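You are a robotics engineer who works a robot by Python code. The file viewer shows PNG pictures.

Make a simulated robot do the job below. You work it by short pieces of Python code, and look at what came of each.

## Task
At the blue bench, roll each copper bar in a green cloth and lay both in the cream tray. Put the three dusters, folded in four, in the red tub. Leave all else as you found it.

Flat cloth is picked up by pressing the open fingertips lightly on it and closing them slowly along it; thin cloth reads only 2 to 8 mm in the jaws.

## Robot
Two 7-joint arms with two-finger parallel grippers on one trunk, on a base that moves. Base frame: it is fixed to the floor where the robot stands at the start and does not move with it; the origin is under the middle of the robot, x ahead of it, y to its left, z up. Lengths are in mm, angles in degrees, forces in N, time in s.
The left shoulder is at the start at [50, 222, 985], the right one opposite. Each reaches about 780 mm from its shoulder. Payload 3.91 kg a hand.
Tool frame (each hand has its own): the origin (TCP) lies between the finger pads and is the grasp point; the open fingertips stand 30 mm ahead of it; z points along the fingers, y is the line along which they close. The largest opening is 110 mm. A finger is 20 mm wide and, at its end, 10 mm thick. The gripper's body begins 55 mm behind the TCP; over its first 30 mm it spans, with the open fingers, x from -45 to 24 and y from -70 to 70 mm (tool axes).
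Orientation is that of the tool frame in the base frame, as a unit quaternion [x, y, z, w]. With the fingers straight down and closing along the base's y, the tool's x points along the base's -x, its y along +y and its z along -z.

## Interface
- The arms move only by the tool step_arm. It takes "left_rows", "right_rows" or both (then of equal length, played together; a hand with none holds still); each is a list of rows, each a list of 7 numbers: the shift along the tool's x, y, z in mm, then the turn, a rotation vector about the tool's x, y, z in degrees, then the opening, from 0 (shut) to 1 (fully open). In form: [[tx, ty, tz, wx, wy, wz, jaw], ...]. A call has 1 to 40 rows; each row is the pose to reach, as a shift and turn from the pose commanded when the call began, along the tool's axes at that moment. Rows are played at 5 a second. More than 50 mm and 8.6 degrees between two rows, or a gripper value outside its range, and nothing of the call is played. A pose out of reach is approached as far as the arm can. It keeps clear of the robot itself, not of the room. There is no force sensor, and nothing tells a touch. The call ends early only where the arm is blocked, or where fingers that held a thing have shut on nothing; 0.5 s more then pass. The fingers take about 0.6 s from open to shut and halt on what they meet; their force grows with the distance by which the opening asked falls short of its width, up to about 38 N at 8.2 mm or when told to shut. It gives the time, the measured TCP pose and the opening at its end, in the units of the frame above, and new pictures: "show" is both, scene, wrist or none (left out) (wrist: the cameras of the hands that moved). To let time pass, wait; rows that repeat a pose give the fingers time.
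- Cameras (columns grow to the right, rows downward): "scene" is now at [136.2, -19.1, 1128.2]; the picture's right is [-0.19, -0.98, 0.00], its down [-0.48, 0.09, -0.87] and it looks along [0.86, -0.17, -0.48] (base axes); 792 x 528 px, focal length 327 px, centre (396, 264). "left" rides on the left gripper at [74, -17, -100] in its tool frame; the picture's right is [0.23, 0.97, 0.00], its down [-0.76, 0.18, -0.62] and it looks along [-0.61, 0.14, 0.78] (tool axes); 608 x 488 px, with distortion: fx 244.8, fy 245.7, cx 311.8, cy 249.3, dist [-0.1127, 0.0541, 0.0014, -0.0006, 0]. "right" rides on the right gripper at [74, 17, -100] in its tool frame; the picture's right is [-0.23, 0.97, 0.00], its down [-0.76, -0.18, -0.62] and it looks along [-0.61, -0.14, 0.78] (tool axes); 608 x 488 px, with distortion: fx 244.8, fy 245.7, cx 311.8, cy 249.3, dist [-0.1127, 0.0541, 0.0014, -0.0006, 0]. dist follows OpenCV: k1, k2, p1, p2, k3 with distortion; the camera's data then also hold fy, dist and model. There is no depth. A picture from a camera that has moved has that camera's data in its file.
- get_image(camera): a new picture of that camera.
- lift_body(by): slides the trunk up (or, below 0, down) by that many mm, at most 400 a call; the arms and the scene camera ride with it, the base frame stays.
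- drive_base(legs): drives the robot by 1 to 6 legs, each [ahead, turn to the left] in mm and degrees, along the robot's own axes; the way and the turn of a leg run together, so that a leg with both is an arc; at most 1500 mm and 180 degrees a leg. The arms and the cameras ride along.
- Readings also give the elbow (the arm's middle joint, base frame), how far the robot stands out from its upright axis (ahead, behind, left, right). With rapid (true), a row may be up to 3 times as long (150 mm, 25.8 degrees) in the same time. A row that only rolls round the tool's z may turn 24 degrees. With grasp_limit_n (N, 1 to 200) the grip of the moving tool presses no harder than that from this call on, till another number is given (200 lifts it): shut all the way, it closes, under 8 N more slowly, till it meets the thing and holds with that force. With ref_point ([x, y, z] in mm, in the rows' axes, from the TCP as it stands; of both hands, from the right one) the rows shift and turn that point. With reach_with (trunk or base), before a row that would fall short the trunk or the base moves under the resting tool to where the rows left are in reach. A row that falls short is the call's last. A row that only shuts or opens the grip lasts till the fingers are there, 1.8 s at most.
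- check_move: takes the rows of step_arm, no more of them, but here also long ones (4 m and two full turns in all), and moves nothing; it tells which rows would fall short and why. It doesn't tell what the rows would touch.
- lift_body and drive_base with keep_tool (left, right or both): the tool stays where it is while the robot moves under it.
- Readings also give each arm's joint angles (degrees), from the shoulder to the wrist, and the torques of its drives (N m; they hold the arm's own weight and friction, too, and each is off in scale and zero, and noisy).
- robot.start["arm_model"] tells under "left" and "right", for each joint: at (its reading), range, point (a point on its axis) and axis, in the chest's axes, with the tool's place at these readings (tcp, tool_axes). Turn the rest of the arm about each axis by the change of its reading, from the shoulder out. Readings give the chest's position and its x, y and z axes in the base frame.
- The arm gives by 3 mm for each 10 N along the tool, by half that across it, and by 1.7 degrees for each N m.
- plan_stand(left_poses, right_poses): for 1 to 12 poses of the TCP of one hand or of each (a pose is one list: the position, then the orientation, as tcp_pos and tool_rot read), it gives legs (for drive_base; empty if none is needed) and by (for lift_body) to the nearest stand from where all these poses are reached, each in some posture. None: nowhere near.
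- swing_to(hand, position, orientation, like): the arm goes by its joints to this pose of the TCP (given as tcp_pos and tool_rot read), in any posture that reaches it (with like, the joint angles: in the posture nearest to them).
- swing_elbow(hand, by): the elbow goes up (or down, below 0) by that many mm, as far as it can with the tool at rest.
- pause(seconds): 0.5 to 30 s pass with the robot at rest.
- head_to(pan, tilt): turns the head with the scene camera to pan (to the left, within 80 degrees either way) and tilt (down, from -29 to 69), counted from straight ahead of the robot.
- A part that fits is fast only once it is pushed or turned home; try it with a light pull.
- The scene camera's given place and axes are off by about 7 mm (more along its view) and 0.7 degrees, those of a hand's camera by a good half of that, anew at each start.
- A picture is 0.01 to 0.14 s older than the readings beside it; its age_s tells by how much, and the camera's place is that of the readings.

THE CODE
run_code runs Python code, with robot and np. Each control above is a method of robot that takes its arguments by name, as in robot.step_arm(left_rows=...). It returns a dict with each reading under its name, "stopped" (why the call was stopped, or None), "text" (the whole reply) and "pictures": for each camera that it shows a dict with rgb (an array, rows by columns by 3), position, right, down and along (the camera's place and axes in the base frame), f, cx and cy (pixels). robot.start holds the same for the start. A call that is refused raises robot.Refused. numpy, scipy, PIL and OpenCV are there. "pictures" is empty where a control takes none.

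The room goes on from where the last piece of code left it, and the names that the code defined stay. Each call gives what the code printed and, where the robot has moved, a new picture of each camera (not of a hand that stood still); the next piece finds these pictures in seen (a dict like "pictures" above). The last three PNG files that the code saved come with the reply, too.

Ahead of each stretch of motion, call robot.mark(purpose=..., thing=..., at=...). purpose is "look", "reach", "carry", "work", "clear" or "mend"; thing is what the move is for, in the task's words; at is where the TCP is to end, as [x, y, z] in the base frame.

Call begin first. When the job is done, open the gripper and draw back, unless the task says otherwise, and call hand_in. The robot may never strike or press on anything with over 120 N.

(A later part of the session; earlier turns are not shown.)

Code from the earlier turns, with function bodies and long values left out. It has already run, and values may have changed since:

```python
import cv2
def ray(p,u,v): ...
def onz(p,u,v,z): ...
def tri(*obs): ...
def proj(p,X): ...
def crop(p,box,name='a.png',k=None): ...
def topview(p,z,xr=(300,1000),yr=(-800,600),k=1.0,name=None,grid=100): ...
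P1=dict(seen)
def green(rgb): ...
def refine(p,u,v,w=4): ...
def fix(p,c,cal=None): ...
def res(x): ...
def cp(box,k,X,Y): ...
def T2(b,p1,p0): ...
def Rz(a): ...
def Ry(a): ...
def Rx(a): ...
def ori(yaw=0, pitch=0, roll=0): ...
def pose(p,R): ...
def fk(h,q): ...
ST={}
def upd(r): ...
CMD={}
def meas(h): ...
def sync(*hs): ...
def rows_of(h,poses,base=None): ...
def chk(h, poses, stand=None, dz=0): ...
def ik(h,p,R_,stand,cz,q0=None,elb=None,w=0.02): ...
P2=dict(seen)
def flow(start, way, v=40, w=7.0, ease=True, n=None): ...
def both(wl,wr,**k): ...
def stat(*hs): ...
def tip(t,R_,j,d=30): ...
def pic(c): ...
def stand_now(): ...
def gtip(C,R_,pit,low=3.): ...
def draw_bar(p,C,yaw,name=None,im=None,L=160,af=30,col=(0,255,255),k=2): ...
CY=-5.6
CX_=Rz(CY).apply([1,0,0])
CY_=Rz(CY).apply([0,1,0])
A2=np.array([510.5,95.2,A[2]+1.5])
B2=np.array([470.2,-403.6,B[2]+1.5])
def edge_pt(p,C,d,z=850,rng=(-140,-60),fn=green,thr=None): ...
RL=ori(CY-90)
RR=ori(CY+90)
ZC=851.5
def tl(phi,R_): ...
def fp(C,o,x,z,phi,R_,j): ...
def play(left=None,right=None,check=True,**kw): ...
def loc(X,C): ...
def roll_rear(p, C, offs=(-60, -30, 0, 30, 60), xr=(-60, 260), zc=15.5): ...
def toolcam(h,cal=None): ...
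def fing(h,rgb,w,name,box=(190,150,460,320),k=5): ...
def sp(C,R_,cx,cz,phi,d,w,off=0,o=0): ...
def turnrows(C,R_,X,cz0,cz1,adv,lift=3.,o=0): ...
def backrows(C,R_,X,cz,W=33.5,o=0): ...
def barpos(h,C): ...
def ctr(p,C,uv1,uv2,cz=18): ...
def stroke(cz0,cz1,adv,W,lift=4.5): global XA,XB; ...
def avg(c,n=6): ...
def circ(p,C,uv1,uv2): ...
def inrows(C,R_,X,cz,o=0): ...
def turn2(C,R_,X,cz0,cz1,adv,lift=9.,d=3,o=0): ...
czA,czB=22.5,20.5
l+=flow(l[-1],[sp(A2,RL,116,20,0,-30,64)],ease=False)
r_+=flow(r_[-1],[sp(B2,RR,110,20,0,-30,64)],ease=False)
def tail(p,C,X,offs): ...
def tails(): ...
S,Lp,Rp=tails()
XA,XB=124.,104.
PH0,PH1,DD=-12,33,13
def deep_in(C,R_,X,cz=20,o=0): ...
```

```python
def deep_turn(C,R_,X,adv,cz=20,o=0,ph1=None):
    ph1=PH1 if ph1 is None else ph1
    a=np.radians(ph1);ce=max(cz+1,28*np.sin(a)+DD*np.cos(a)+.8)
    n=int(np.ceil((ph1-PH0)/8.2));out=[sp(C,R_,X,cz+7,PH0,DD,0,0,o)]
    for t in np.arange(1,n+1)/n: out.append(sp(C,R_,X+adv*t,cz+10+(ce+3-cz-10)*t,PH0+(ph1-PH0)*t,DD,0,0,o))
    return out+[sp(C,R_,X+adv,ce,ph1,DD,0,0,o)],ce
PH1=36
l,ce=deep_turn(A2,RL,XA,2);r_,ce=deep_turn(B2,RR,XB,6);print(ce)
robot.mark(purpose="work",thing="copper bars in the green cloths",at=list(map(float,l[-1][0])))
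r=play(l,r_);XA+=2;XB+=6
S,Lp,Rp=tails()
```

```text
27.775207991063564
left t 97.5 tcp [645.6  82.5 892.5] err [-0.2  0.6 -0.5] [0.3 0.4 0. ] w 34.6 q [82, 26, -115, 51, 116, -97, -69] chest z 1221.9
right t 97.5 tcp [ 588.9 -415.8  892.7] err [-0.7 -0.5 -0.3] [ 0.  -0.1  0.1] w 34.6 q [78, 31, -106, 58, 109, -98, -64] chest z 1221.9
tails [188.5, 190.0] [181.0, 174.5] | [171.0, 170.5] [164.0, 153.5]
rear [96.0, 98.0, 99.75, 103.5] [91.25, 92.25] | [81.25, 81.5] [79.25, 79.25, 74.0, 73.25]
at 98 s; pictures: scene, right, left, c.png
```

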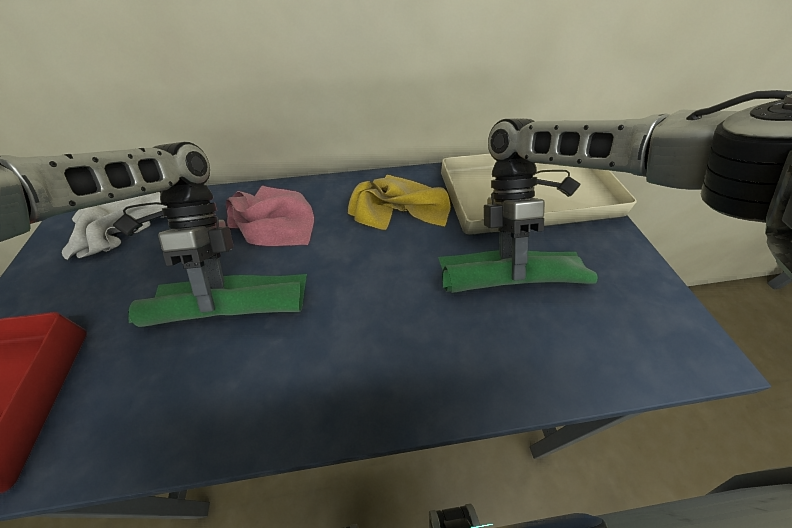

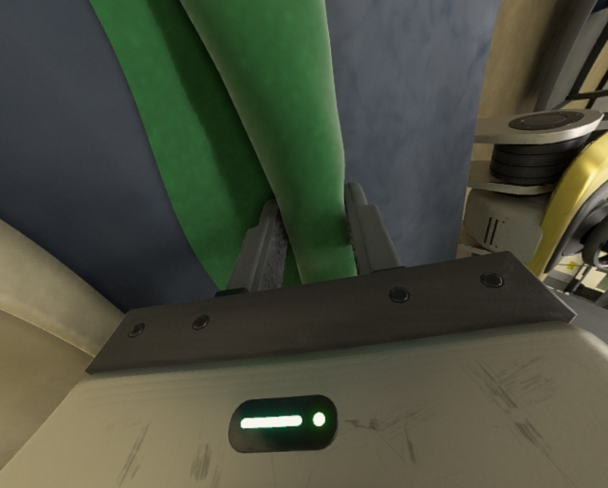

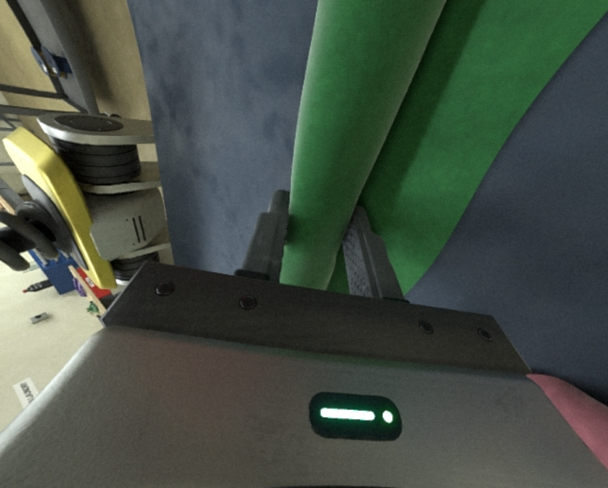

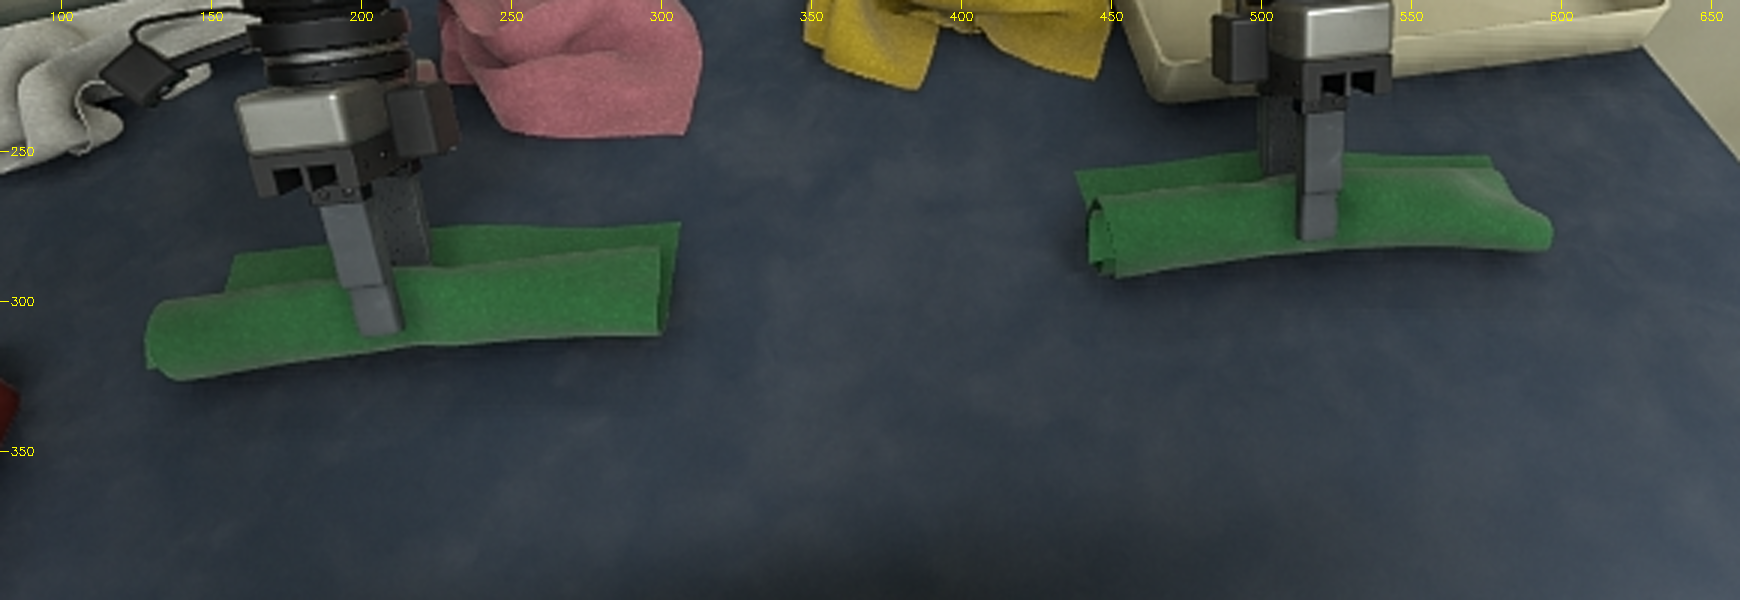

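```python
def deep_out(C,R_,X,ce,o=0,ph1=None):
    ph1=PH1 if ph1 is None else ph1
    rows=[sp(C,R_,X,ce,ph1,DD-.5,42,-3.5,o),sp(C,R_,X,ce,ph1,DD-5,50,-6,o),sp(C,R_,X,ce,ph1,0,56,-5,o)]
    return rows+flow(rows[-1],[sp(C,R_,X-3,20,ph1-14,-20,64,0,o),sp(C,R_,X-4,20,2,-22,64,0,o)],w=8.2,ease=False)
robot.mark(purpose="work",thing="copper bars in the green cloths",at=list(map(float,sp(A2,RL,XA-4,20,2,-22,64)[0])))
r=play(deep_out(A2,RL,XA,ce),deep_out(B2,RR,XB,ce));sync()
S,Lp,Rp=tails()
```

```text
left t 100.5 tcp [634.4  83.3 923.1] err [ 0.7  0.2 -0.4] [0.2 0.3 0. ] w 63.4 q [94, 48, -117, 98, 92, -68, -42] chest z 1220.0
right t 100.5 tcp [ 576.8 -414.7  923.2] err [-0.7 -0.6 -0.3] [-0.   0.  -0.1] w 63.7 q [88, 53, -108, 102, 86, -73, -40] chest z 1220.0
tails [188.0, 189.5] [180.5, 175.0] | [172.5, 172.5] [164.0, 153.0]
rear [90.5, 91.0, 91.5, 93.5] [80.25, 80.25] | [62.5, 63.0] [71.25, 70.75, 70.75, 71.75]
at 100 s; pictures: scene, right, left, c.png
```

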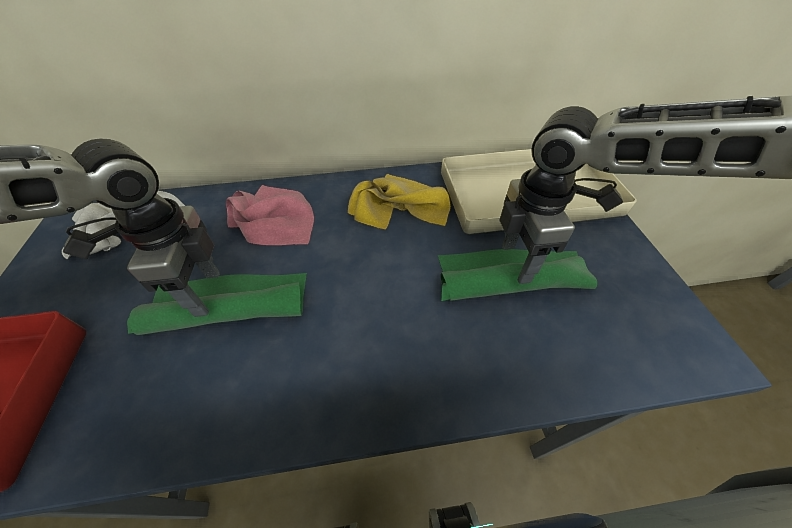

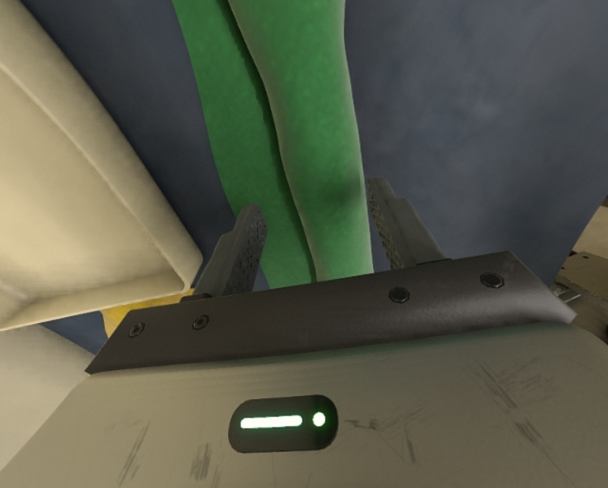

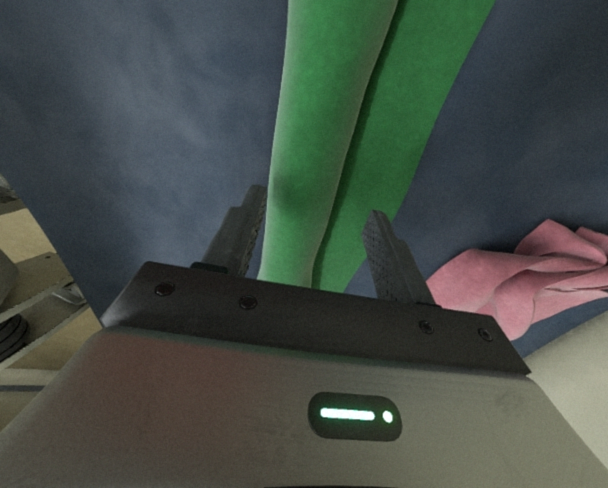

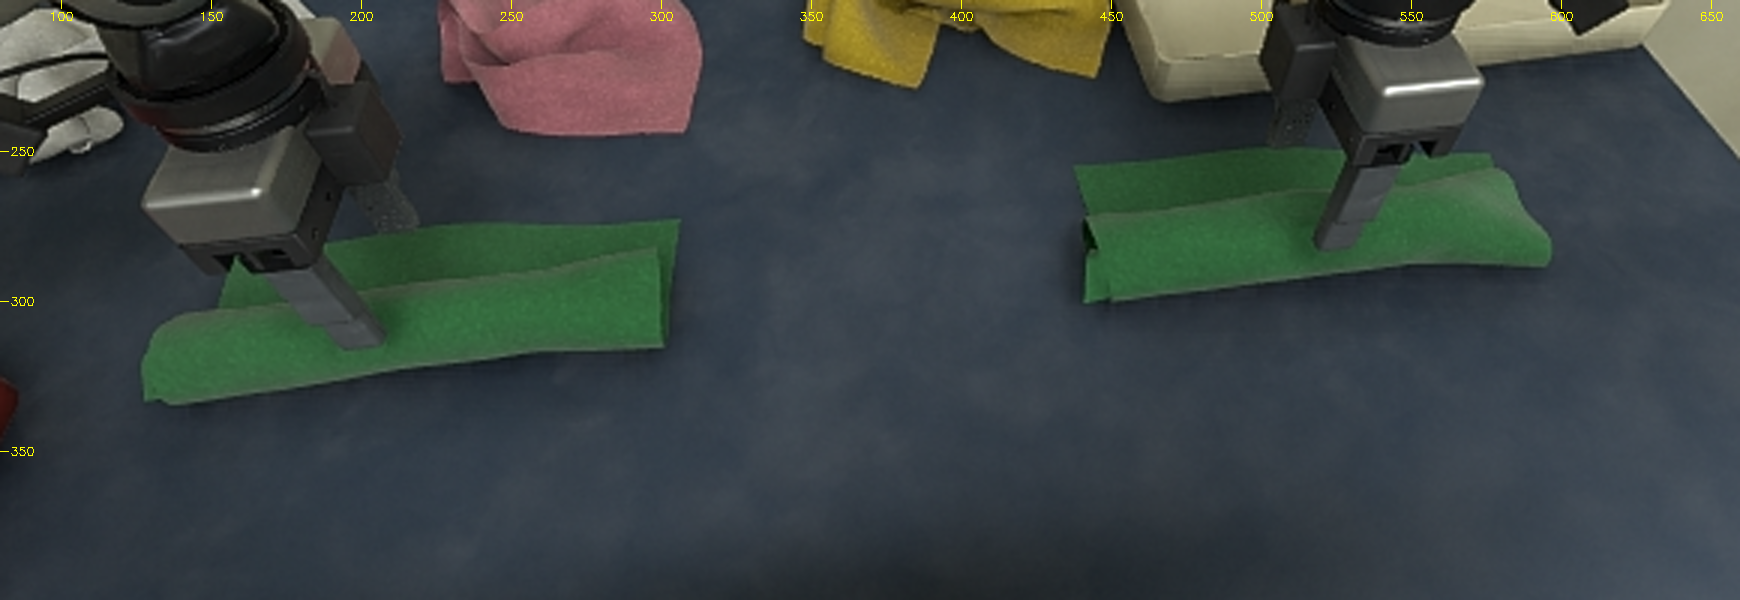

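```python
CZ=17.;DD=8.5;PH0,PH1=-18,22
def deep_in(C,R_,X,o=0): return [sp(C,R_,X,CZ,ph,d,w,0,o) for ph,d,w in[(-5,-16,64),(-12,-6,62),(PH0,2,58),(PH0,DD-1.5,50),(PH0,DD,42),(PH0,DD+.5,0)]]
def deep_turn(C,R_,X,adv,o=0):
    out=[sp(C,R_,X,CZ+5,PH0+2,DD,0,0,o)]
    for t in np.arange(1,6)/5: out.append(sp(C,R_,X+adv*t,CZ+7-4*t*t,PH0+2+(PH1-PH0-2)*t,DD,0,0,o))
    return out+[sp(C,R_,X+adv,CZ+1,PH1,DD,0,0,o)]
def deep_out(C,R_,X,o=0):
    return [sp(C,R_,X,CZ+1,ph,d,w,off,o) for ph,d,w,off in[(PH1,DD-1,42,-1),(PH1,DD-5,52,-1),(PH1-2,-6,60,0),(PH1-9,-16,64,0),(PH1-16,-22,64,0),(0,-23,64,0)]]
def centres():
    global XA,XB
    S,Lp,Rp=tails()
    XA=np.mean(roll_rear(Lp,A2,(30,0,-30),(30,250),20))+21.5;XB=np.mean(roll_rear(Rp,B2,(30,0,-30),(30,250),20))+24.5
    print('centres',XA,XB)
def stroke2(adv):
    global XA,XB
    robot.mark(purpose="work",thing="copper bars in the green cloths",at=list(map(float,sp(A2,RL,XA+adv,CZ,PH1,DD,0)[0])))
    play(deep_in(A2,RL,XA),deep_in(B2,RR,XB),quiet=True)
    print('grip',[(meas(h)[0]-CMD[h][0],ST[h+'_gripper_width']) for h in CMD])
    assert min(ST['left_gripper_width'],ST['right_gripper_width'])>32
    play(deep_turn(A2,RL,XA,adv)+deep_out(A2,RL,XA+adv),deep_turn(B2,RR,XB,adv)+deep_out(B2,RR,XB+adv),quiet=True);XA+=adv;XB+=adv;print('set at',XA,XB)
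    sync();centres()
centres();stroke2(12)
```

```text
tails [188.0, 189.5] [180.5, 175.0] | [172.5, 172.0] [164.0, 153.0]
rear [90.5, 90.75, 91.75, 93.5] [79.75, 80.0] | [62.5, 63.25] [71.25, 70.75, 70.75, 71.75]
centres 113.5 95.41666666666667
grip [(array([-1.2,  0. ,  2.2]), 35.6), (array([1.4, 0.7, 4.5]), 35.3)]
set at 125.5 107.41666666666667
tails [188.5, 189.5] [179.0, 172.5] | [170.41666666666669, 170.41666666666669] [162.91666666666669, 151.91666666666669]
rear [103.5, 104.25, 107.75, 105.0] [89.25, 89.5] | [76.0, 78.0] [84.0, 85.25, 85.0, 84.5]
centres 127.16666666666667 109.25
at 106 s; pictures: scene, c.png
```

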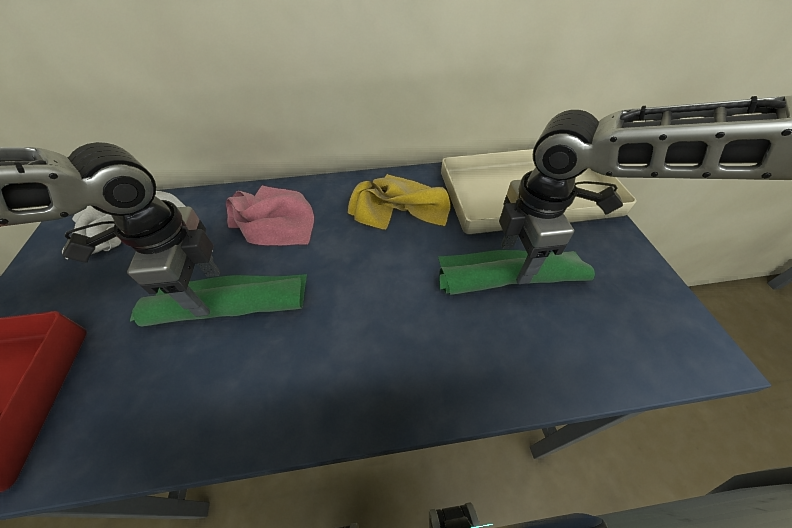

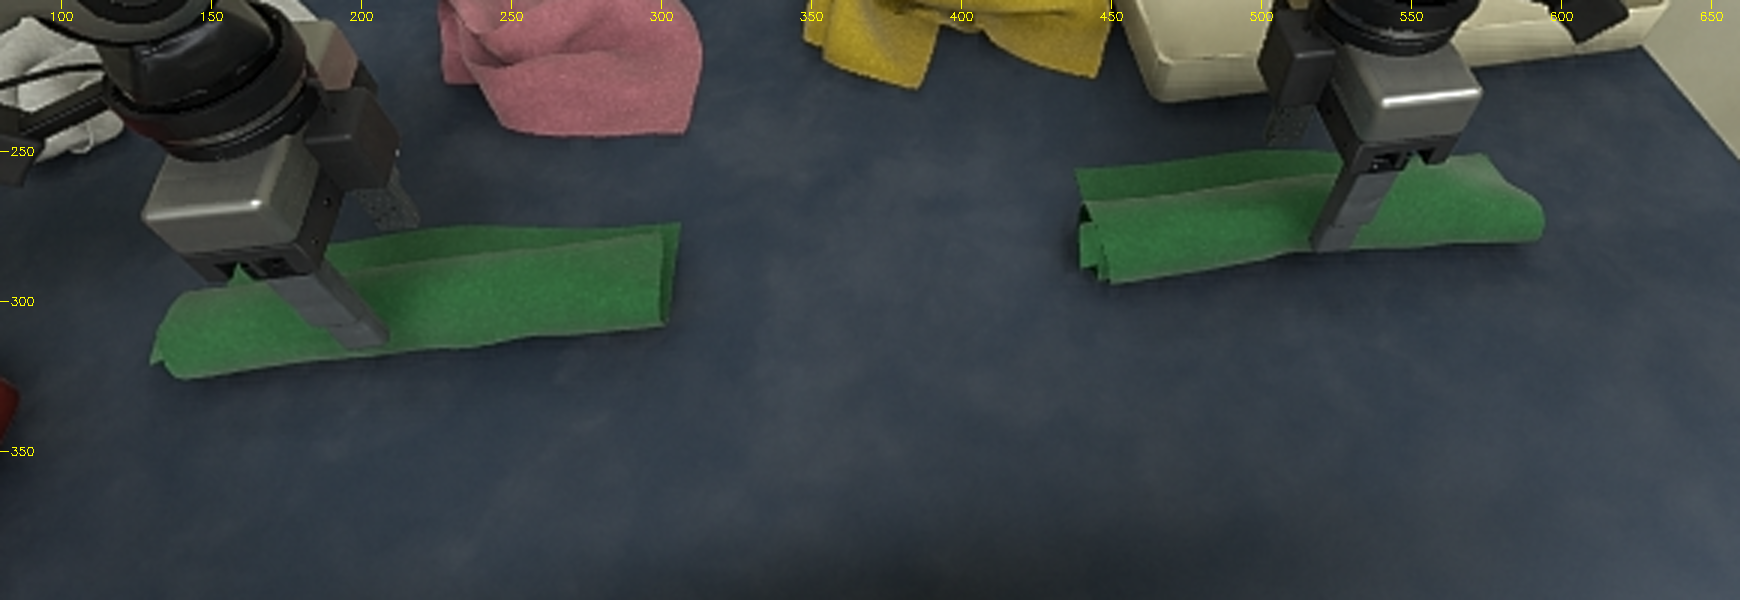

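```python
CZ=18.;PH0,PH1=-20,24;DD=8
stroke2(14);stroke2(14)
crop(pic('left'),(160,0,560,320),'a.png',3);crop(pic('right'),(60,0,460,320),'b.png',3)
```

```text
grip [(array([-0.4, -0.5,  1.4]), 33.8), (array([0.5, 0.4, 1.3]), 33.8)]
set at 141.16666666666669 123.25
tails [188.16666666666669, 188.66666666666669] [181.16666666666669, 177.16666666666669] | [169.75, 168.25] [160.75, 150.75]
rear [118.75, 120.75, 123.0, 120.5] [105.5, 107.25] | [90.25, 93.5] [100.75, 102.75, 102.25, 99.25]
centres 142.91666666666669 126.41666666666667
grip [(array([-0.5, -1. ,  1.8]), 35.3), (array([-1.2,  0.1,  0.6]), 34.9)]
set at 156.91666666666669 140.41666666666669
tails [188.41666666666669, 189.91666666666669] [194.41666666666669, 194.91666666666669] | [176.41666666666669, 180.41666666666669] [163.41666666666669, 163.91666666666669]
rear [134.5, 135.75, 136.75, 134.75] [117.75, 119.0] | [106.0, 108.5] [117.0, 118.0, 117.0, 113.25]
centres 157.25 141.83333333333331
at 116 s; pictures: scene, right, left, c.png, a.png, b.png
```

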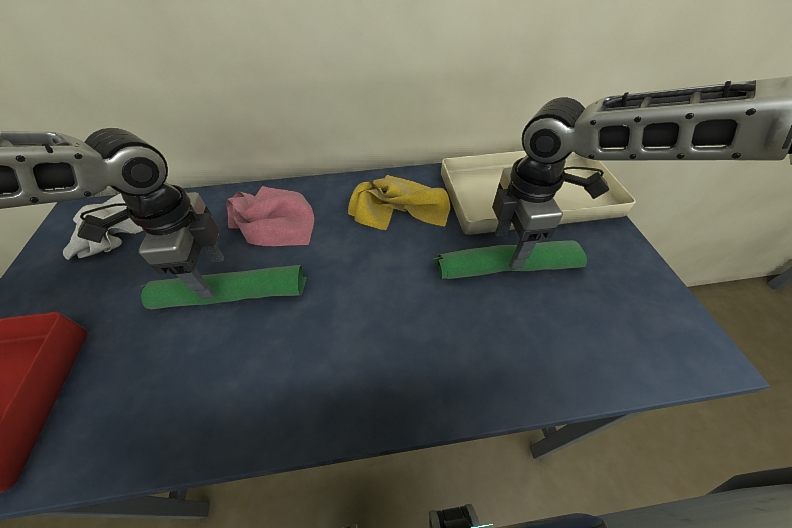

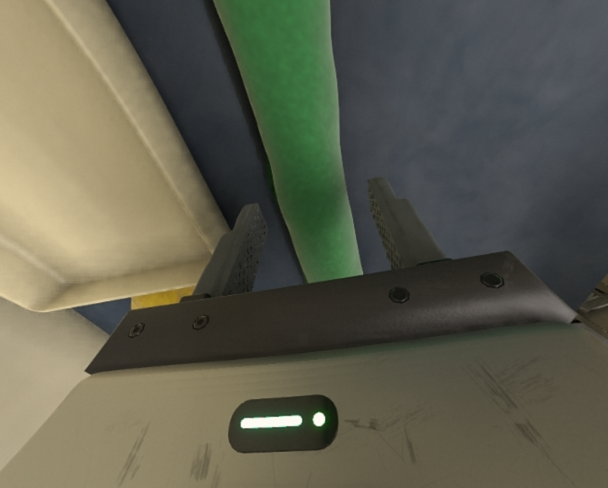

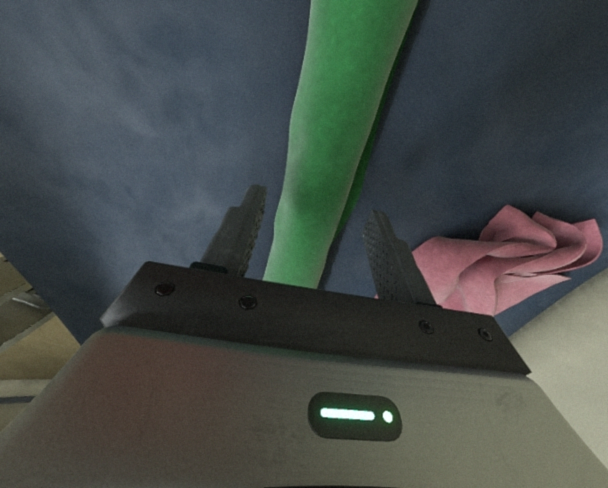

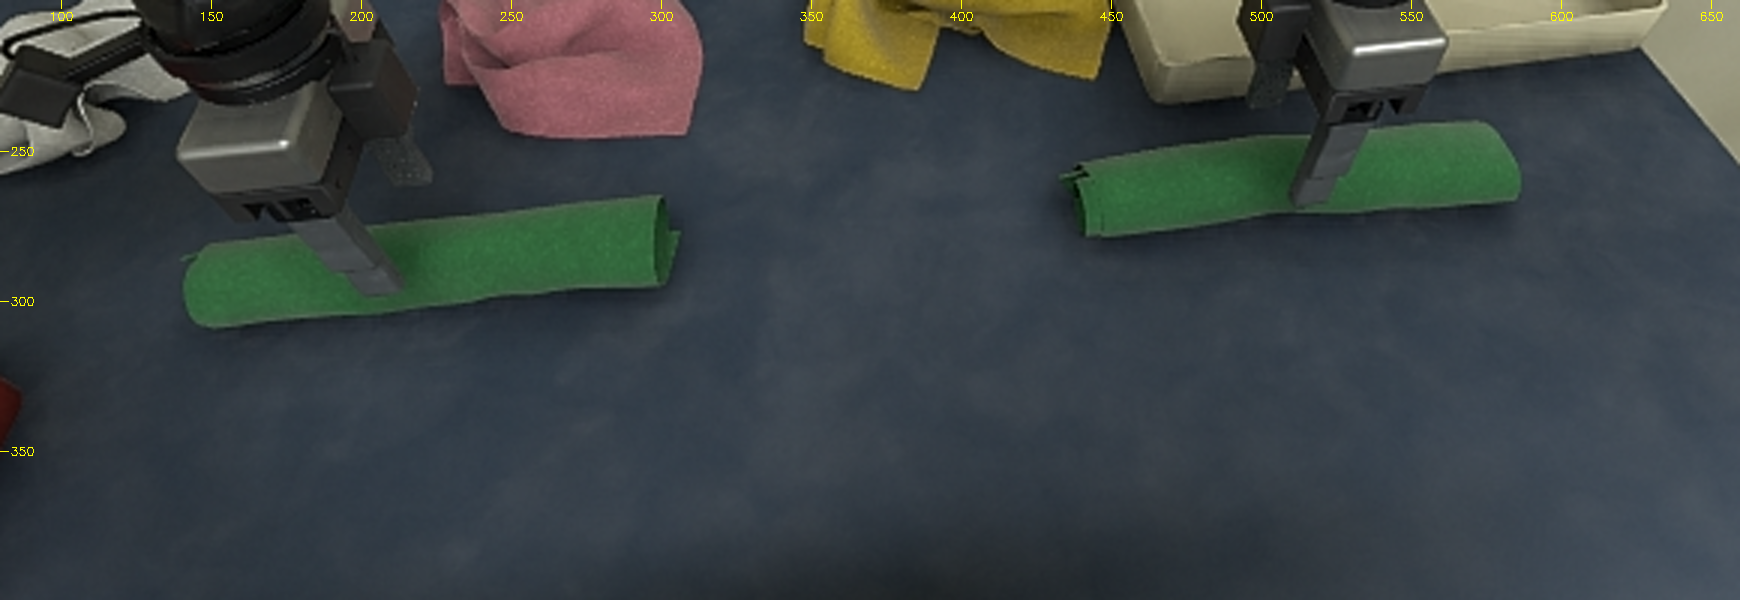

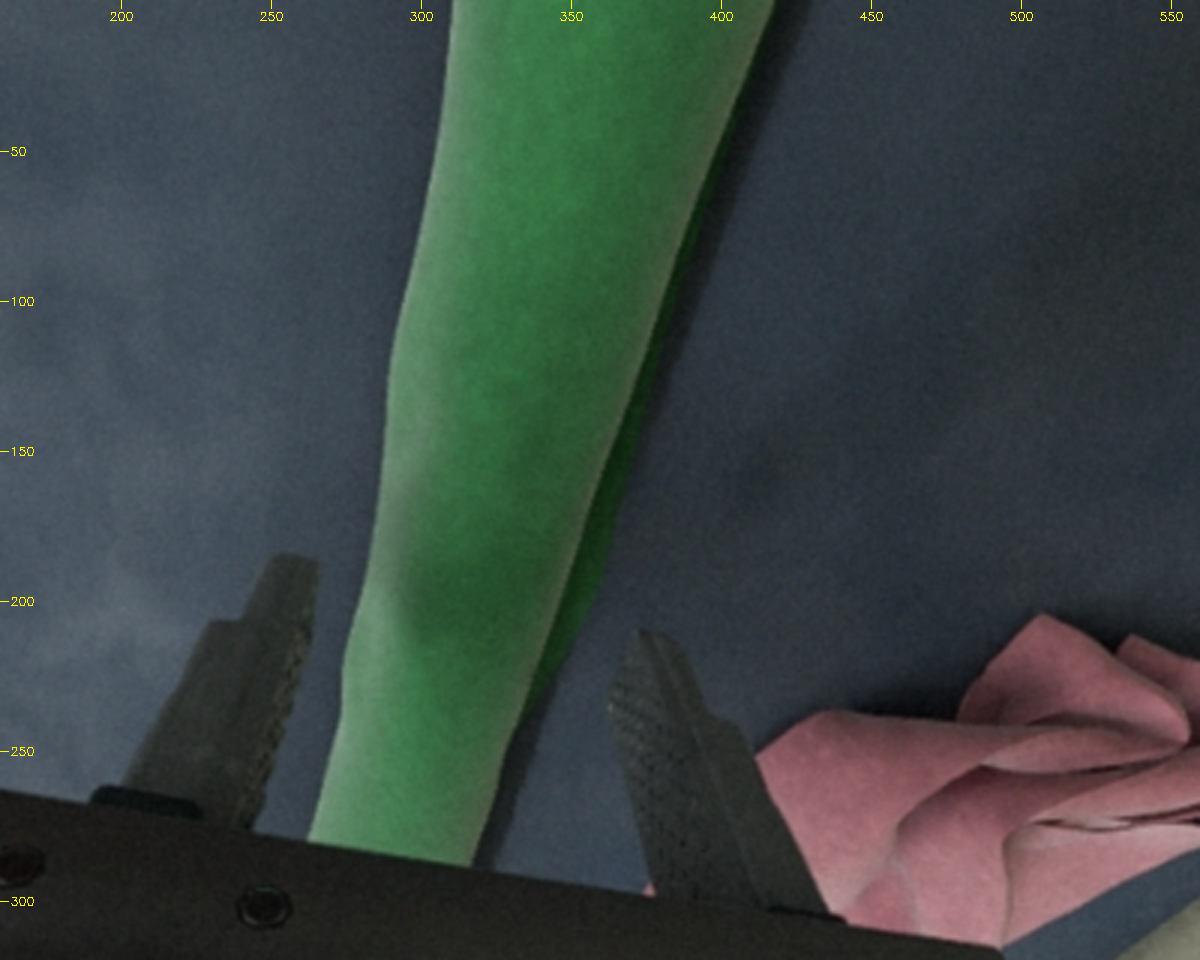

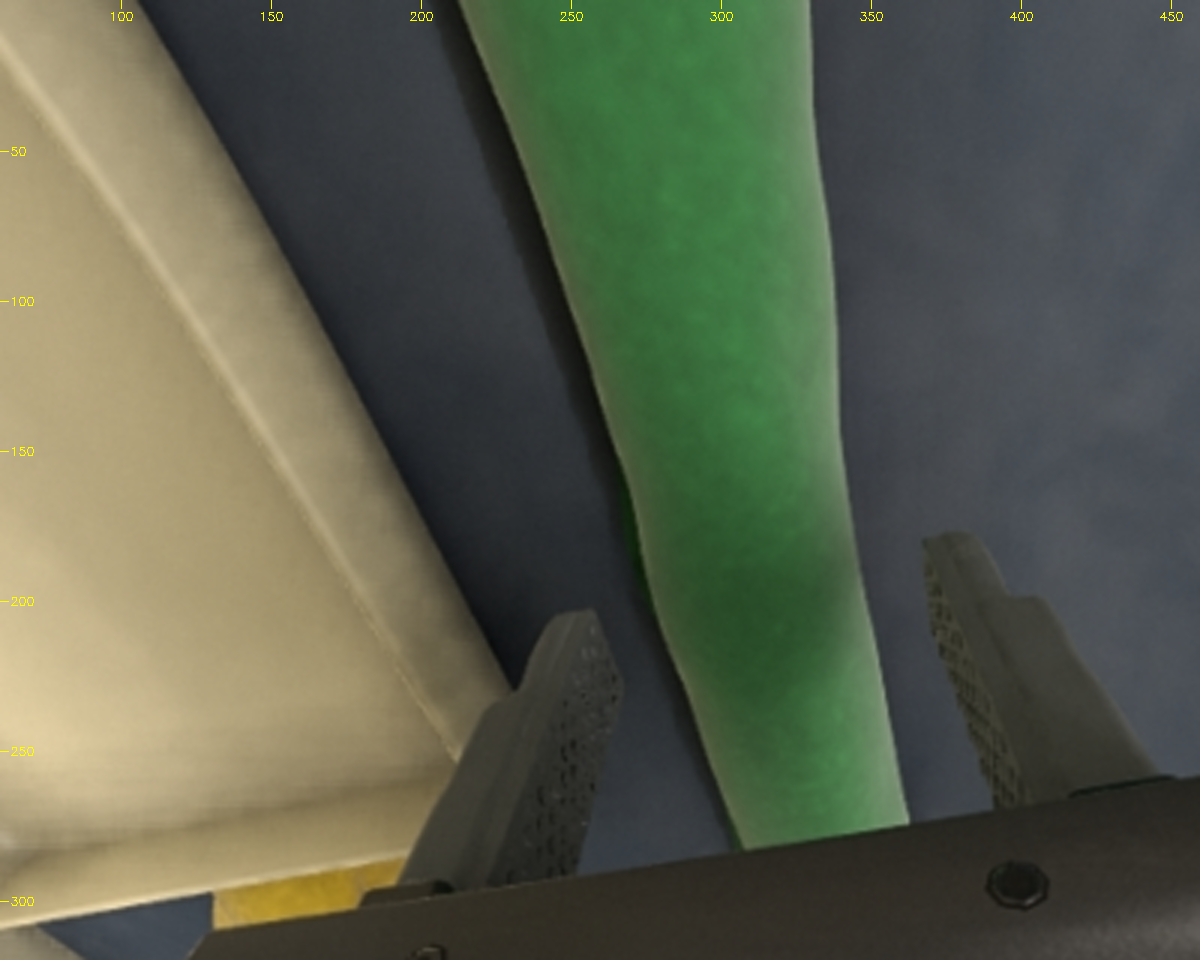

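```python
S2=fix(P2['scene'],'scene');S1=fix(P1['scene'],'scene')
cs=[((441.5,156.5),(501,116)),((584.5,142.5),(628,111)),((637.5,199),(675,155)),((468,216.5),(522,162))]
TR=np.array([onz(S2,*a,888) for a,b in cs]);print(TR,[onz(S1,*b,888) for a,b in cs],TR.mean(0))
TC=TR.mean(0)
S=pic('scene');print('ends',loc(onz(S,141,295,872),A2),loc(onz(S,303,282,872),A2),loc(onz(S,438,268,872),B2),loc(onz(S,586,255,872),B2))
for ph in(-22,-30):
    print('far',ph,chk('right',[sp(B2,RR,140,100,ph,8,0),sp(TC,RR,65,70,ph,8,0,0,10),sp(TC,RR,40,22,ph,8,0,0,10)])['text'])
for pit in(0,10,20):
    R_=ori(CY+90,pit)
    print('leftroll',pit,chk('right',[sp(A2,R_,157,100,-20,8,0,0,-250),sp(A2,R_,157,18,-20,8,0)])['text'][:230])
    print('  near',chk('right',[sp(B2,R_,140,100,-25,8,0),sp(TC,R_,5,70,-25,8,0,0,10),sp(TC,R_,-25,22,-25,8,0,0,10)])['text'][:230])
```

```text
[[ 895.3 -387.1  888. ]
 [ 868.7 -728.7  888. ]
 [ 667.1 -716.5  888. ]
 [ 698.7 -376.   888. ]] [array([ 893.5, -392. ,  888. ]), array([ 865.3, -725.6,  888. ]), array([ 667.3, -716.5,  888. ]), array([ 695.1, -370.8,  888. ])] [ 782.5 -552.1  888. ]
ends [150.  124.9  20.5] [ 140.  -141.7   20.5] [129.6 125.2  20.5] [ 122.2 -143.3   20.5]
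far -22 right hand would fall short: row 2, 3 (row 2: the arm is stretched; short by 20.0 mm and 0.0 degrees; the last pose is in reach with the trunk moved by -50.0 mm; with reach_with the robot looks for a place from which the rows are in reach)
far -30 every row is in reach
leftroll 0 right hand would fall short: row 2 (row 2: joint 2 at its end (1 is at the shoulder); short by 70.0 mm and 0.0 degrees; no clear posture reaches the last pose from here; it does with the tool turned by [18.0, -23.0, 7.0] degrees a
  near every row is in reach
leftroll 10 right hand would fall short: row 2 (row 2: joint 2 at its end (1 is at the shoulder); short by 32.0 mm and 0.0 degrees; no clear posture reaches the last pose from here; it does with the tool turned by [10.0, -11.0, 2.0] degrees a
  near every row is in reach
leftroll 20 every row is in reach
  near every row is in reach
at 116 s; pictures: scene
```

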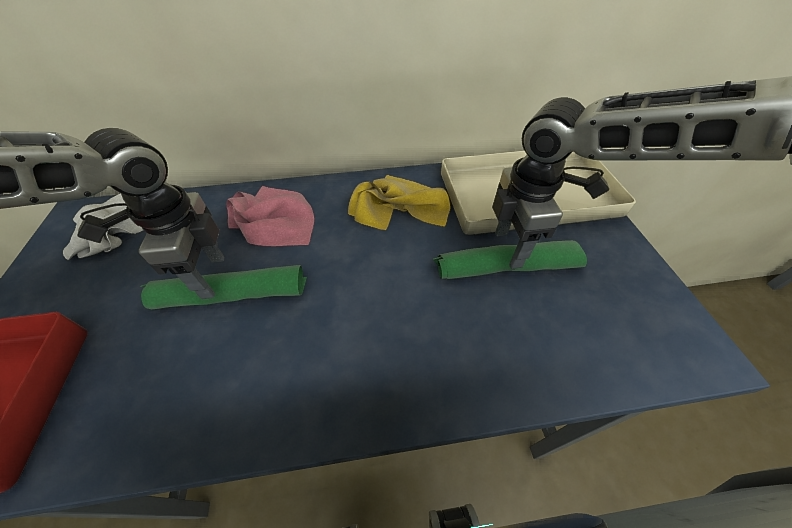

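```python
robot.mark(purpose="reach",thing="rolled copper bar",at=list(map(float,sp(B2,RR,XB,CZ,-17,10,0)[0])))
r=play(right=[sp(B2,RR,XB,CZ,ph,d,w) for ph,d,w in[(-5,-16,64),(-12,-6,62),(-17,3,58),(-17,8.5,50),(-17,10,42),(-17,10.5,0)]])
assert ST['right_gripper_width']>32
r_=flow(CMD['right'],[sp(B2,RR,XB-4,60,-19,10,0),sp(B2,RR,XB+45,105,-24,10,0,0,-35),sp(TC,RR,52,95,-30,10,0,0,10),sp(TC,RR,62,72,-31,10,0,0,10)],v=30)
robot.mark(purpose="carry",thing="rolled copper bar",at=list(map(float,sp(TC,RR,38,25,-30,10,0,0,10)[0])))
r=play(right=r_)
crop(pic('scene'),(420,110,660,260),'c.png',6)
```

```text
right t 118.5 tcp [ 606.3 -416.8  889.6] err [0.6 0.1 1.5] [ 0.1 -0.1 -0.3] w 35.3 q [86, 54, -115, 106, 62, -55, -25] chest z 1222.3
right t 121.9 tcp [ 835.  -547.   939.3] err [ 0.1  0.2 -1.3] [ 0.3  0.6 -0.1] w 35.3 q [80, 27, -99, 27, 98, -46, -90] chest z 1221.3
at 122 s; pictures: scene, right, c.png
```

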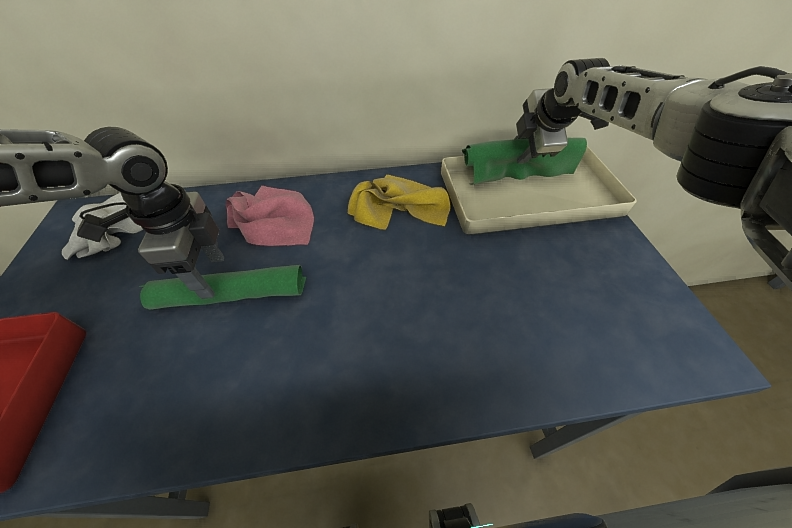

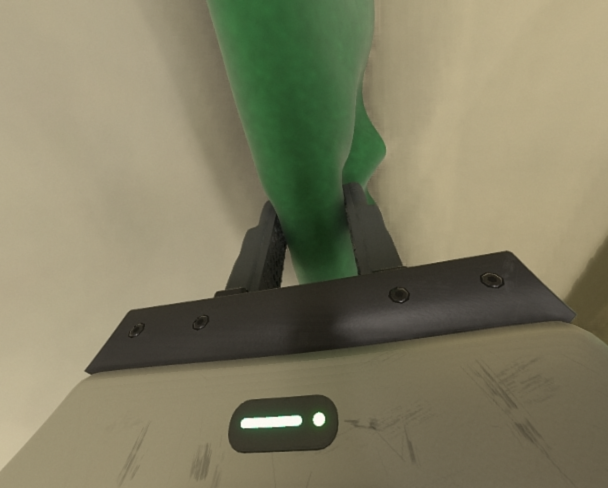

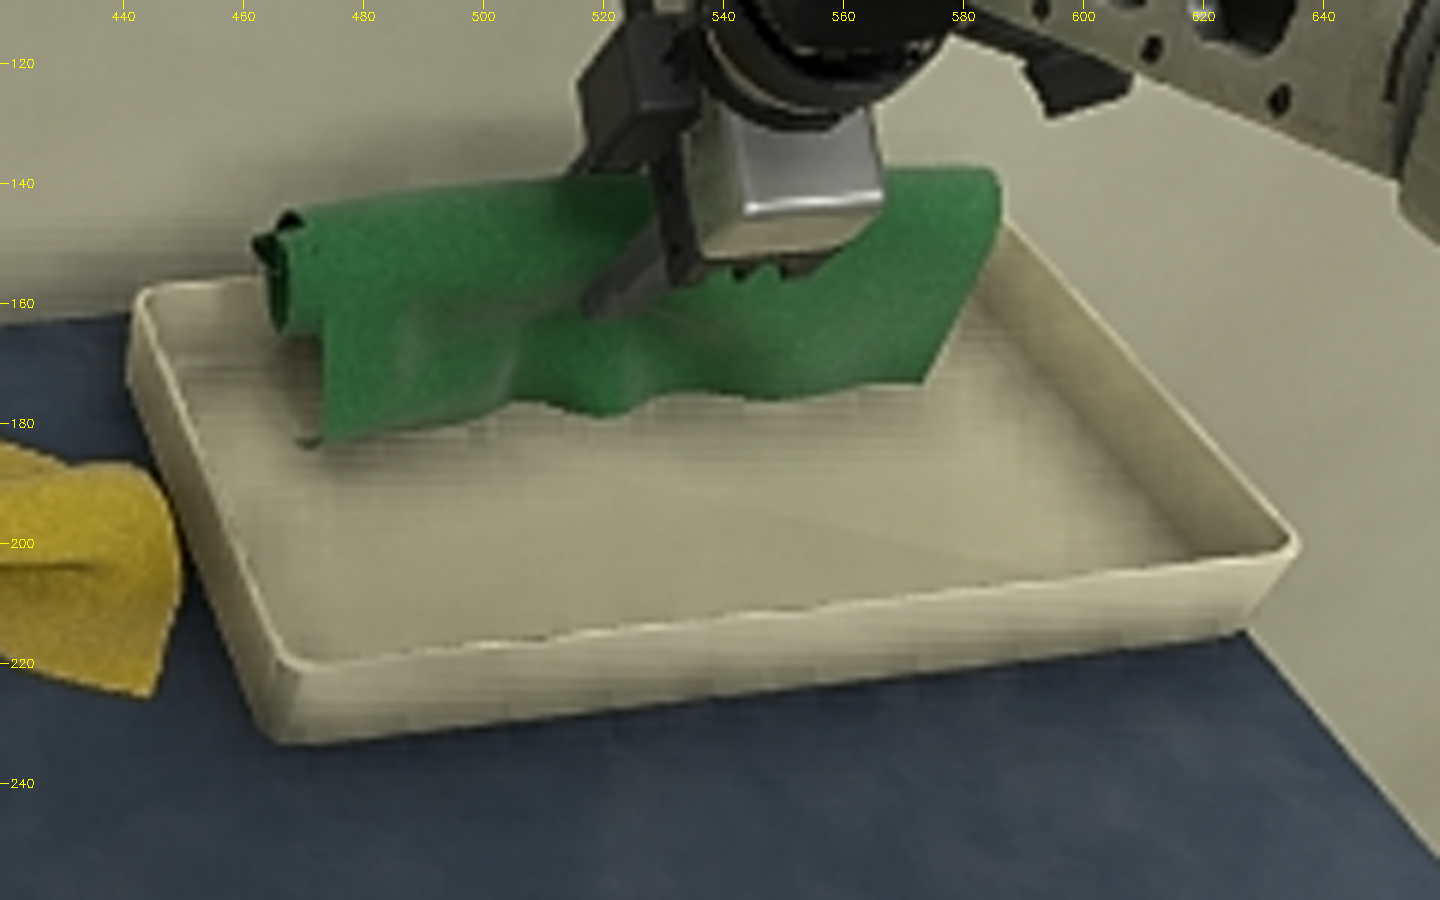

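```python
S=pic('scene');Rp=pic('right')
X,e=tri((S,521,178.5),(Rp,386,151));print(loc(X,TC),e)
for z in(3,10,20): print(z,[loc(onz(S,u,v,ZC+z),TC) for u,v in[(474,183),(505,176),(547,176),(573,173)]])
for x,ph in((80,-34),(90,-38),(100,-42)):
    print(x,chk('right',[sp(TC,RR,x,78,ph,10,0,0,10),sp(TC,RR,x-10,60,ph,10,0,0,10),sp(TC,RR,30,24,-27,10,0,0,10)])['text'][:250])
```

```text
[39.  -0.9  4.9] [0.9, 0.9]
3 [array([ 41.9, 108.1,   3. ]), array([56.4, 30.9,  3. ]), array([ 42.7, -64.1,   3. ]), array([  44.8, -127.7,    3. ])]
10 [array([ 33.4, 111.8,  10. ]), array([47.7, 35.7, 10. ]), array([ 34.2, -57.9,  10. ]), array([  36.2, -120.5,   10. ])]
20 [array([ 21.3, 117. ,  20. ]), array([35.3, 42.5, 20. ]), array([ 22.1, -49. ,  20. ]), array([  24.1, -110.3,   20. ])]
80 every row is in reach
90 every row is in reach
100 every row is in reach
at 122 s; pictures: scene
```

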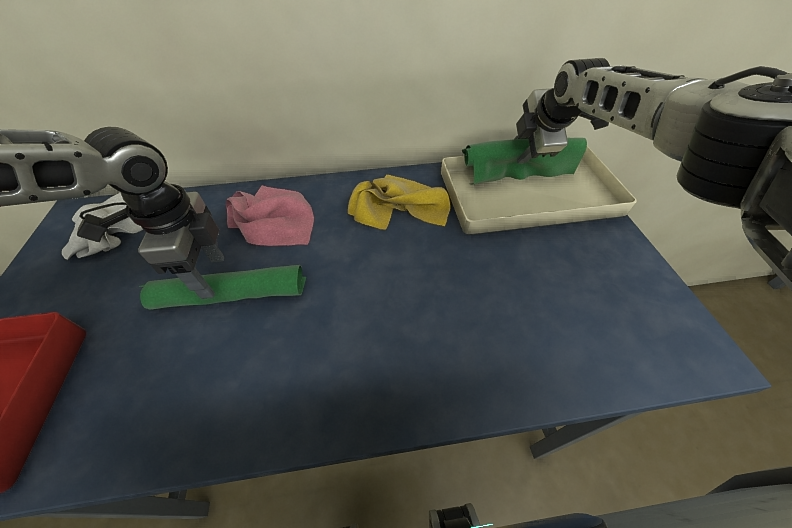

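```python
r_=flow(CMD['right'],[sp(TC,RR,x,z,ph,10,0,0,10) for x,z,ph in[(76,80,-34),(88,78,-37),(84,67,-35),(66,57,-30),(50,42,-27),(39,25,-25)]],v=14)
r=play(right=r_)
crop(pic('scene'),(420,110,660,260),'c.png',6)
```

```text
Traceback (most recent call last):
  File "code52", line 3, in <module>
    r=play(right=r_)
  File "code22", line 9, in play
    if 'every row is in reach' not in t: raise RuntimeError('not played: '+t)
                                         ^^^^^^^^^^^^^^^^^^^^^^^^^^^^^^^^^^^^
RuntimeError: not played: right hand would fall short: row 3, 4 (row 3: the arm is stretched; short by 4.0 mm and 0.0 degrees; another posture of the arm reaches the last pose; with reach_with the robot looks for a place from which the rows are in reach)
at 122 s; pictures: scene
```

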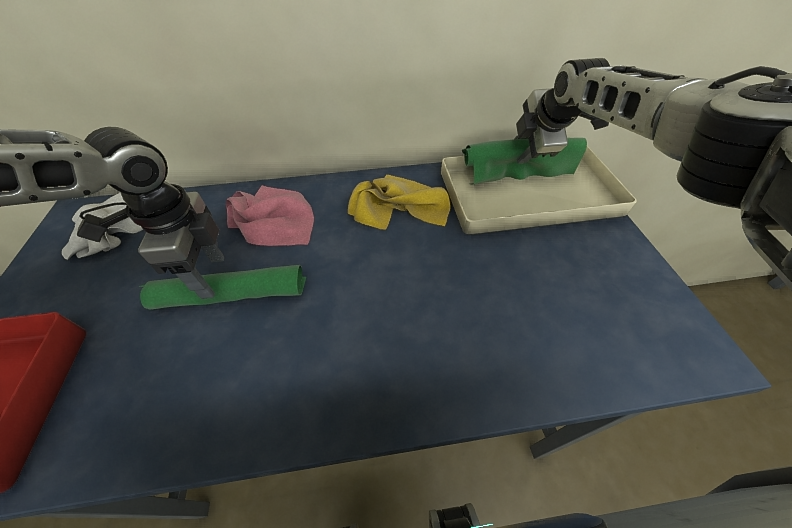

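```python
r_=flow(CMD['right'],[sp(TC,RR,x,z,ph,10,0,0,12) for x,z,ph in[(75,80,-36),(87,78,-41),(82,67,-39),(65,57,-34),(49,42,-30),(37,25,-27)]],v=14)
r=play(right=r_)
crop(pic('scene'),(420,110,660,260),'c.png',6)
```

```text
right t 124.6 tcp [ 811.3 -543.1  894.1] err [-0.1 -0.2 -0.2] [ 0.   0.1 -0.1] w 35.3 q [76, 29, -98, 31, 95, -45, -87] chest z 1221.3
at 125 s; pictures: scene, right, c.png
```

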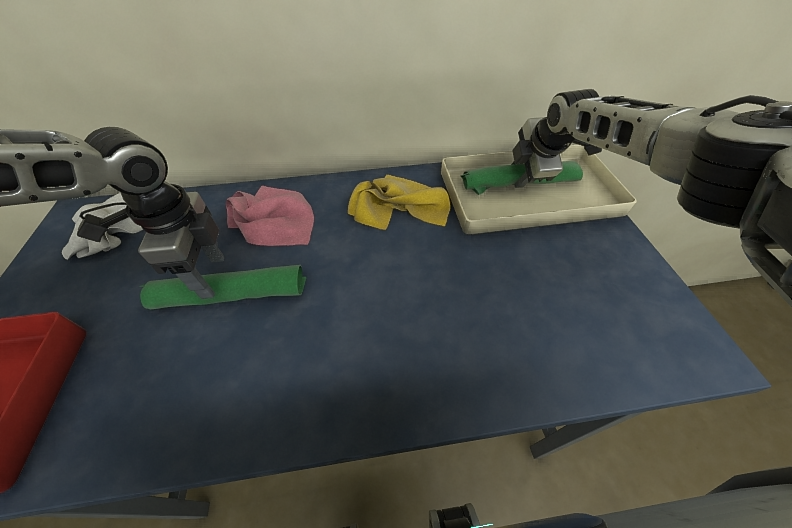

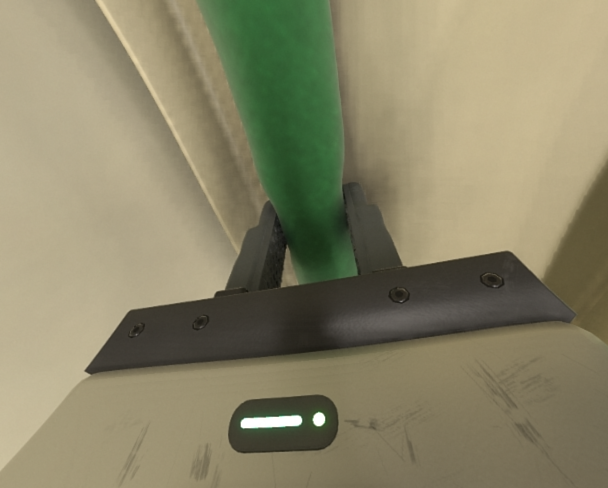

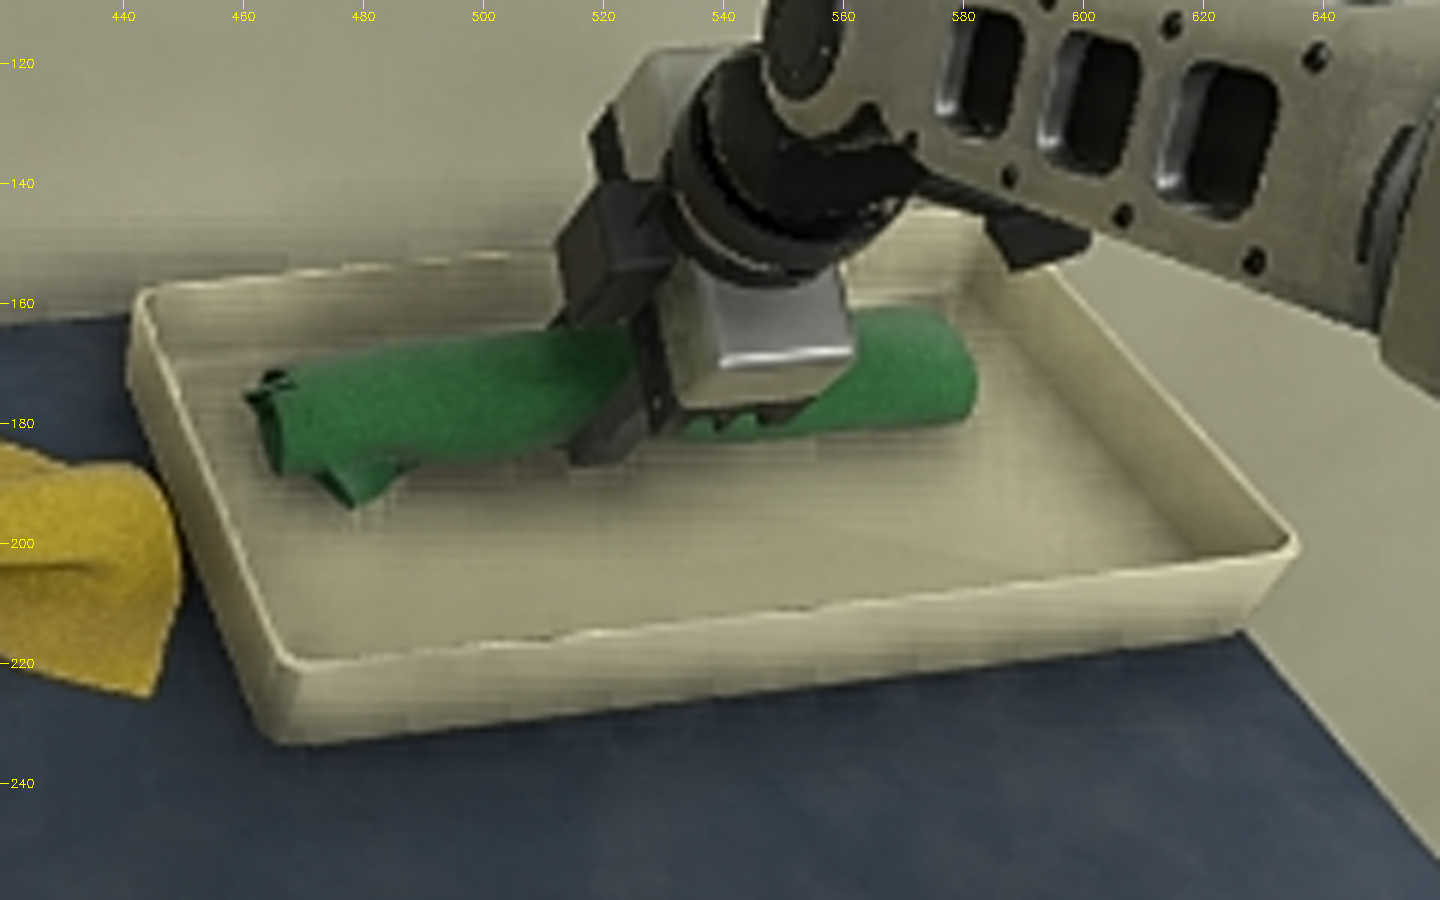

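```python
def bright(p,g=1.5):
    q=dict(p);q['rgb']=np.clip(p['rgb']*g,0,255).astype(np.uint8);return q
S2=bright(fix(P2['scene'],'scene'))
crop(S2,(45,170,200,270),'a.png',9);crop(S2,(210,170,330,255),'b.png',11);crop(S2,(335,160,465,240),'c.png',11)
```

```text
at 125 s; pictures: a.png, b.png, c.png
```

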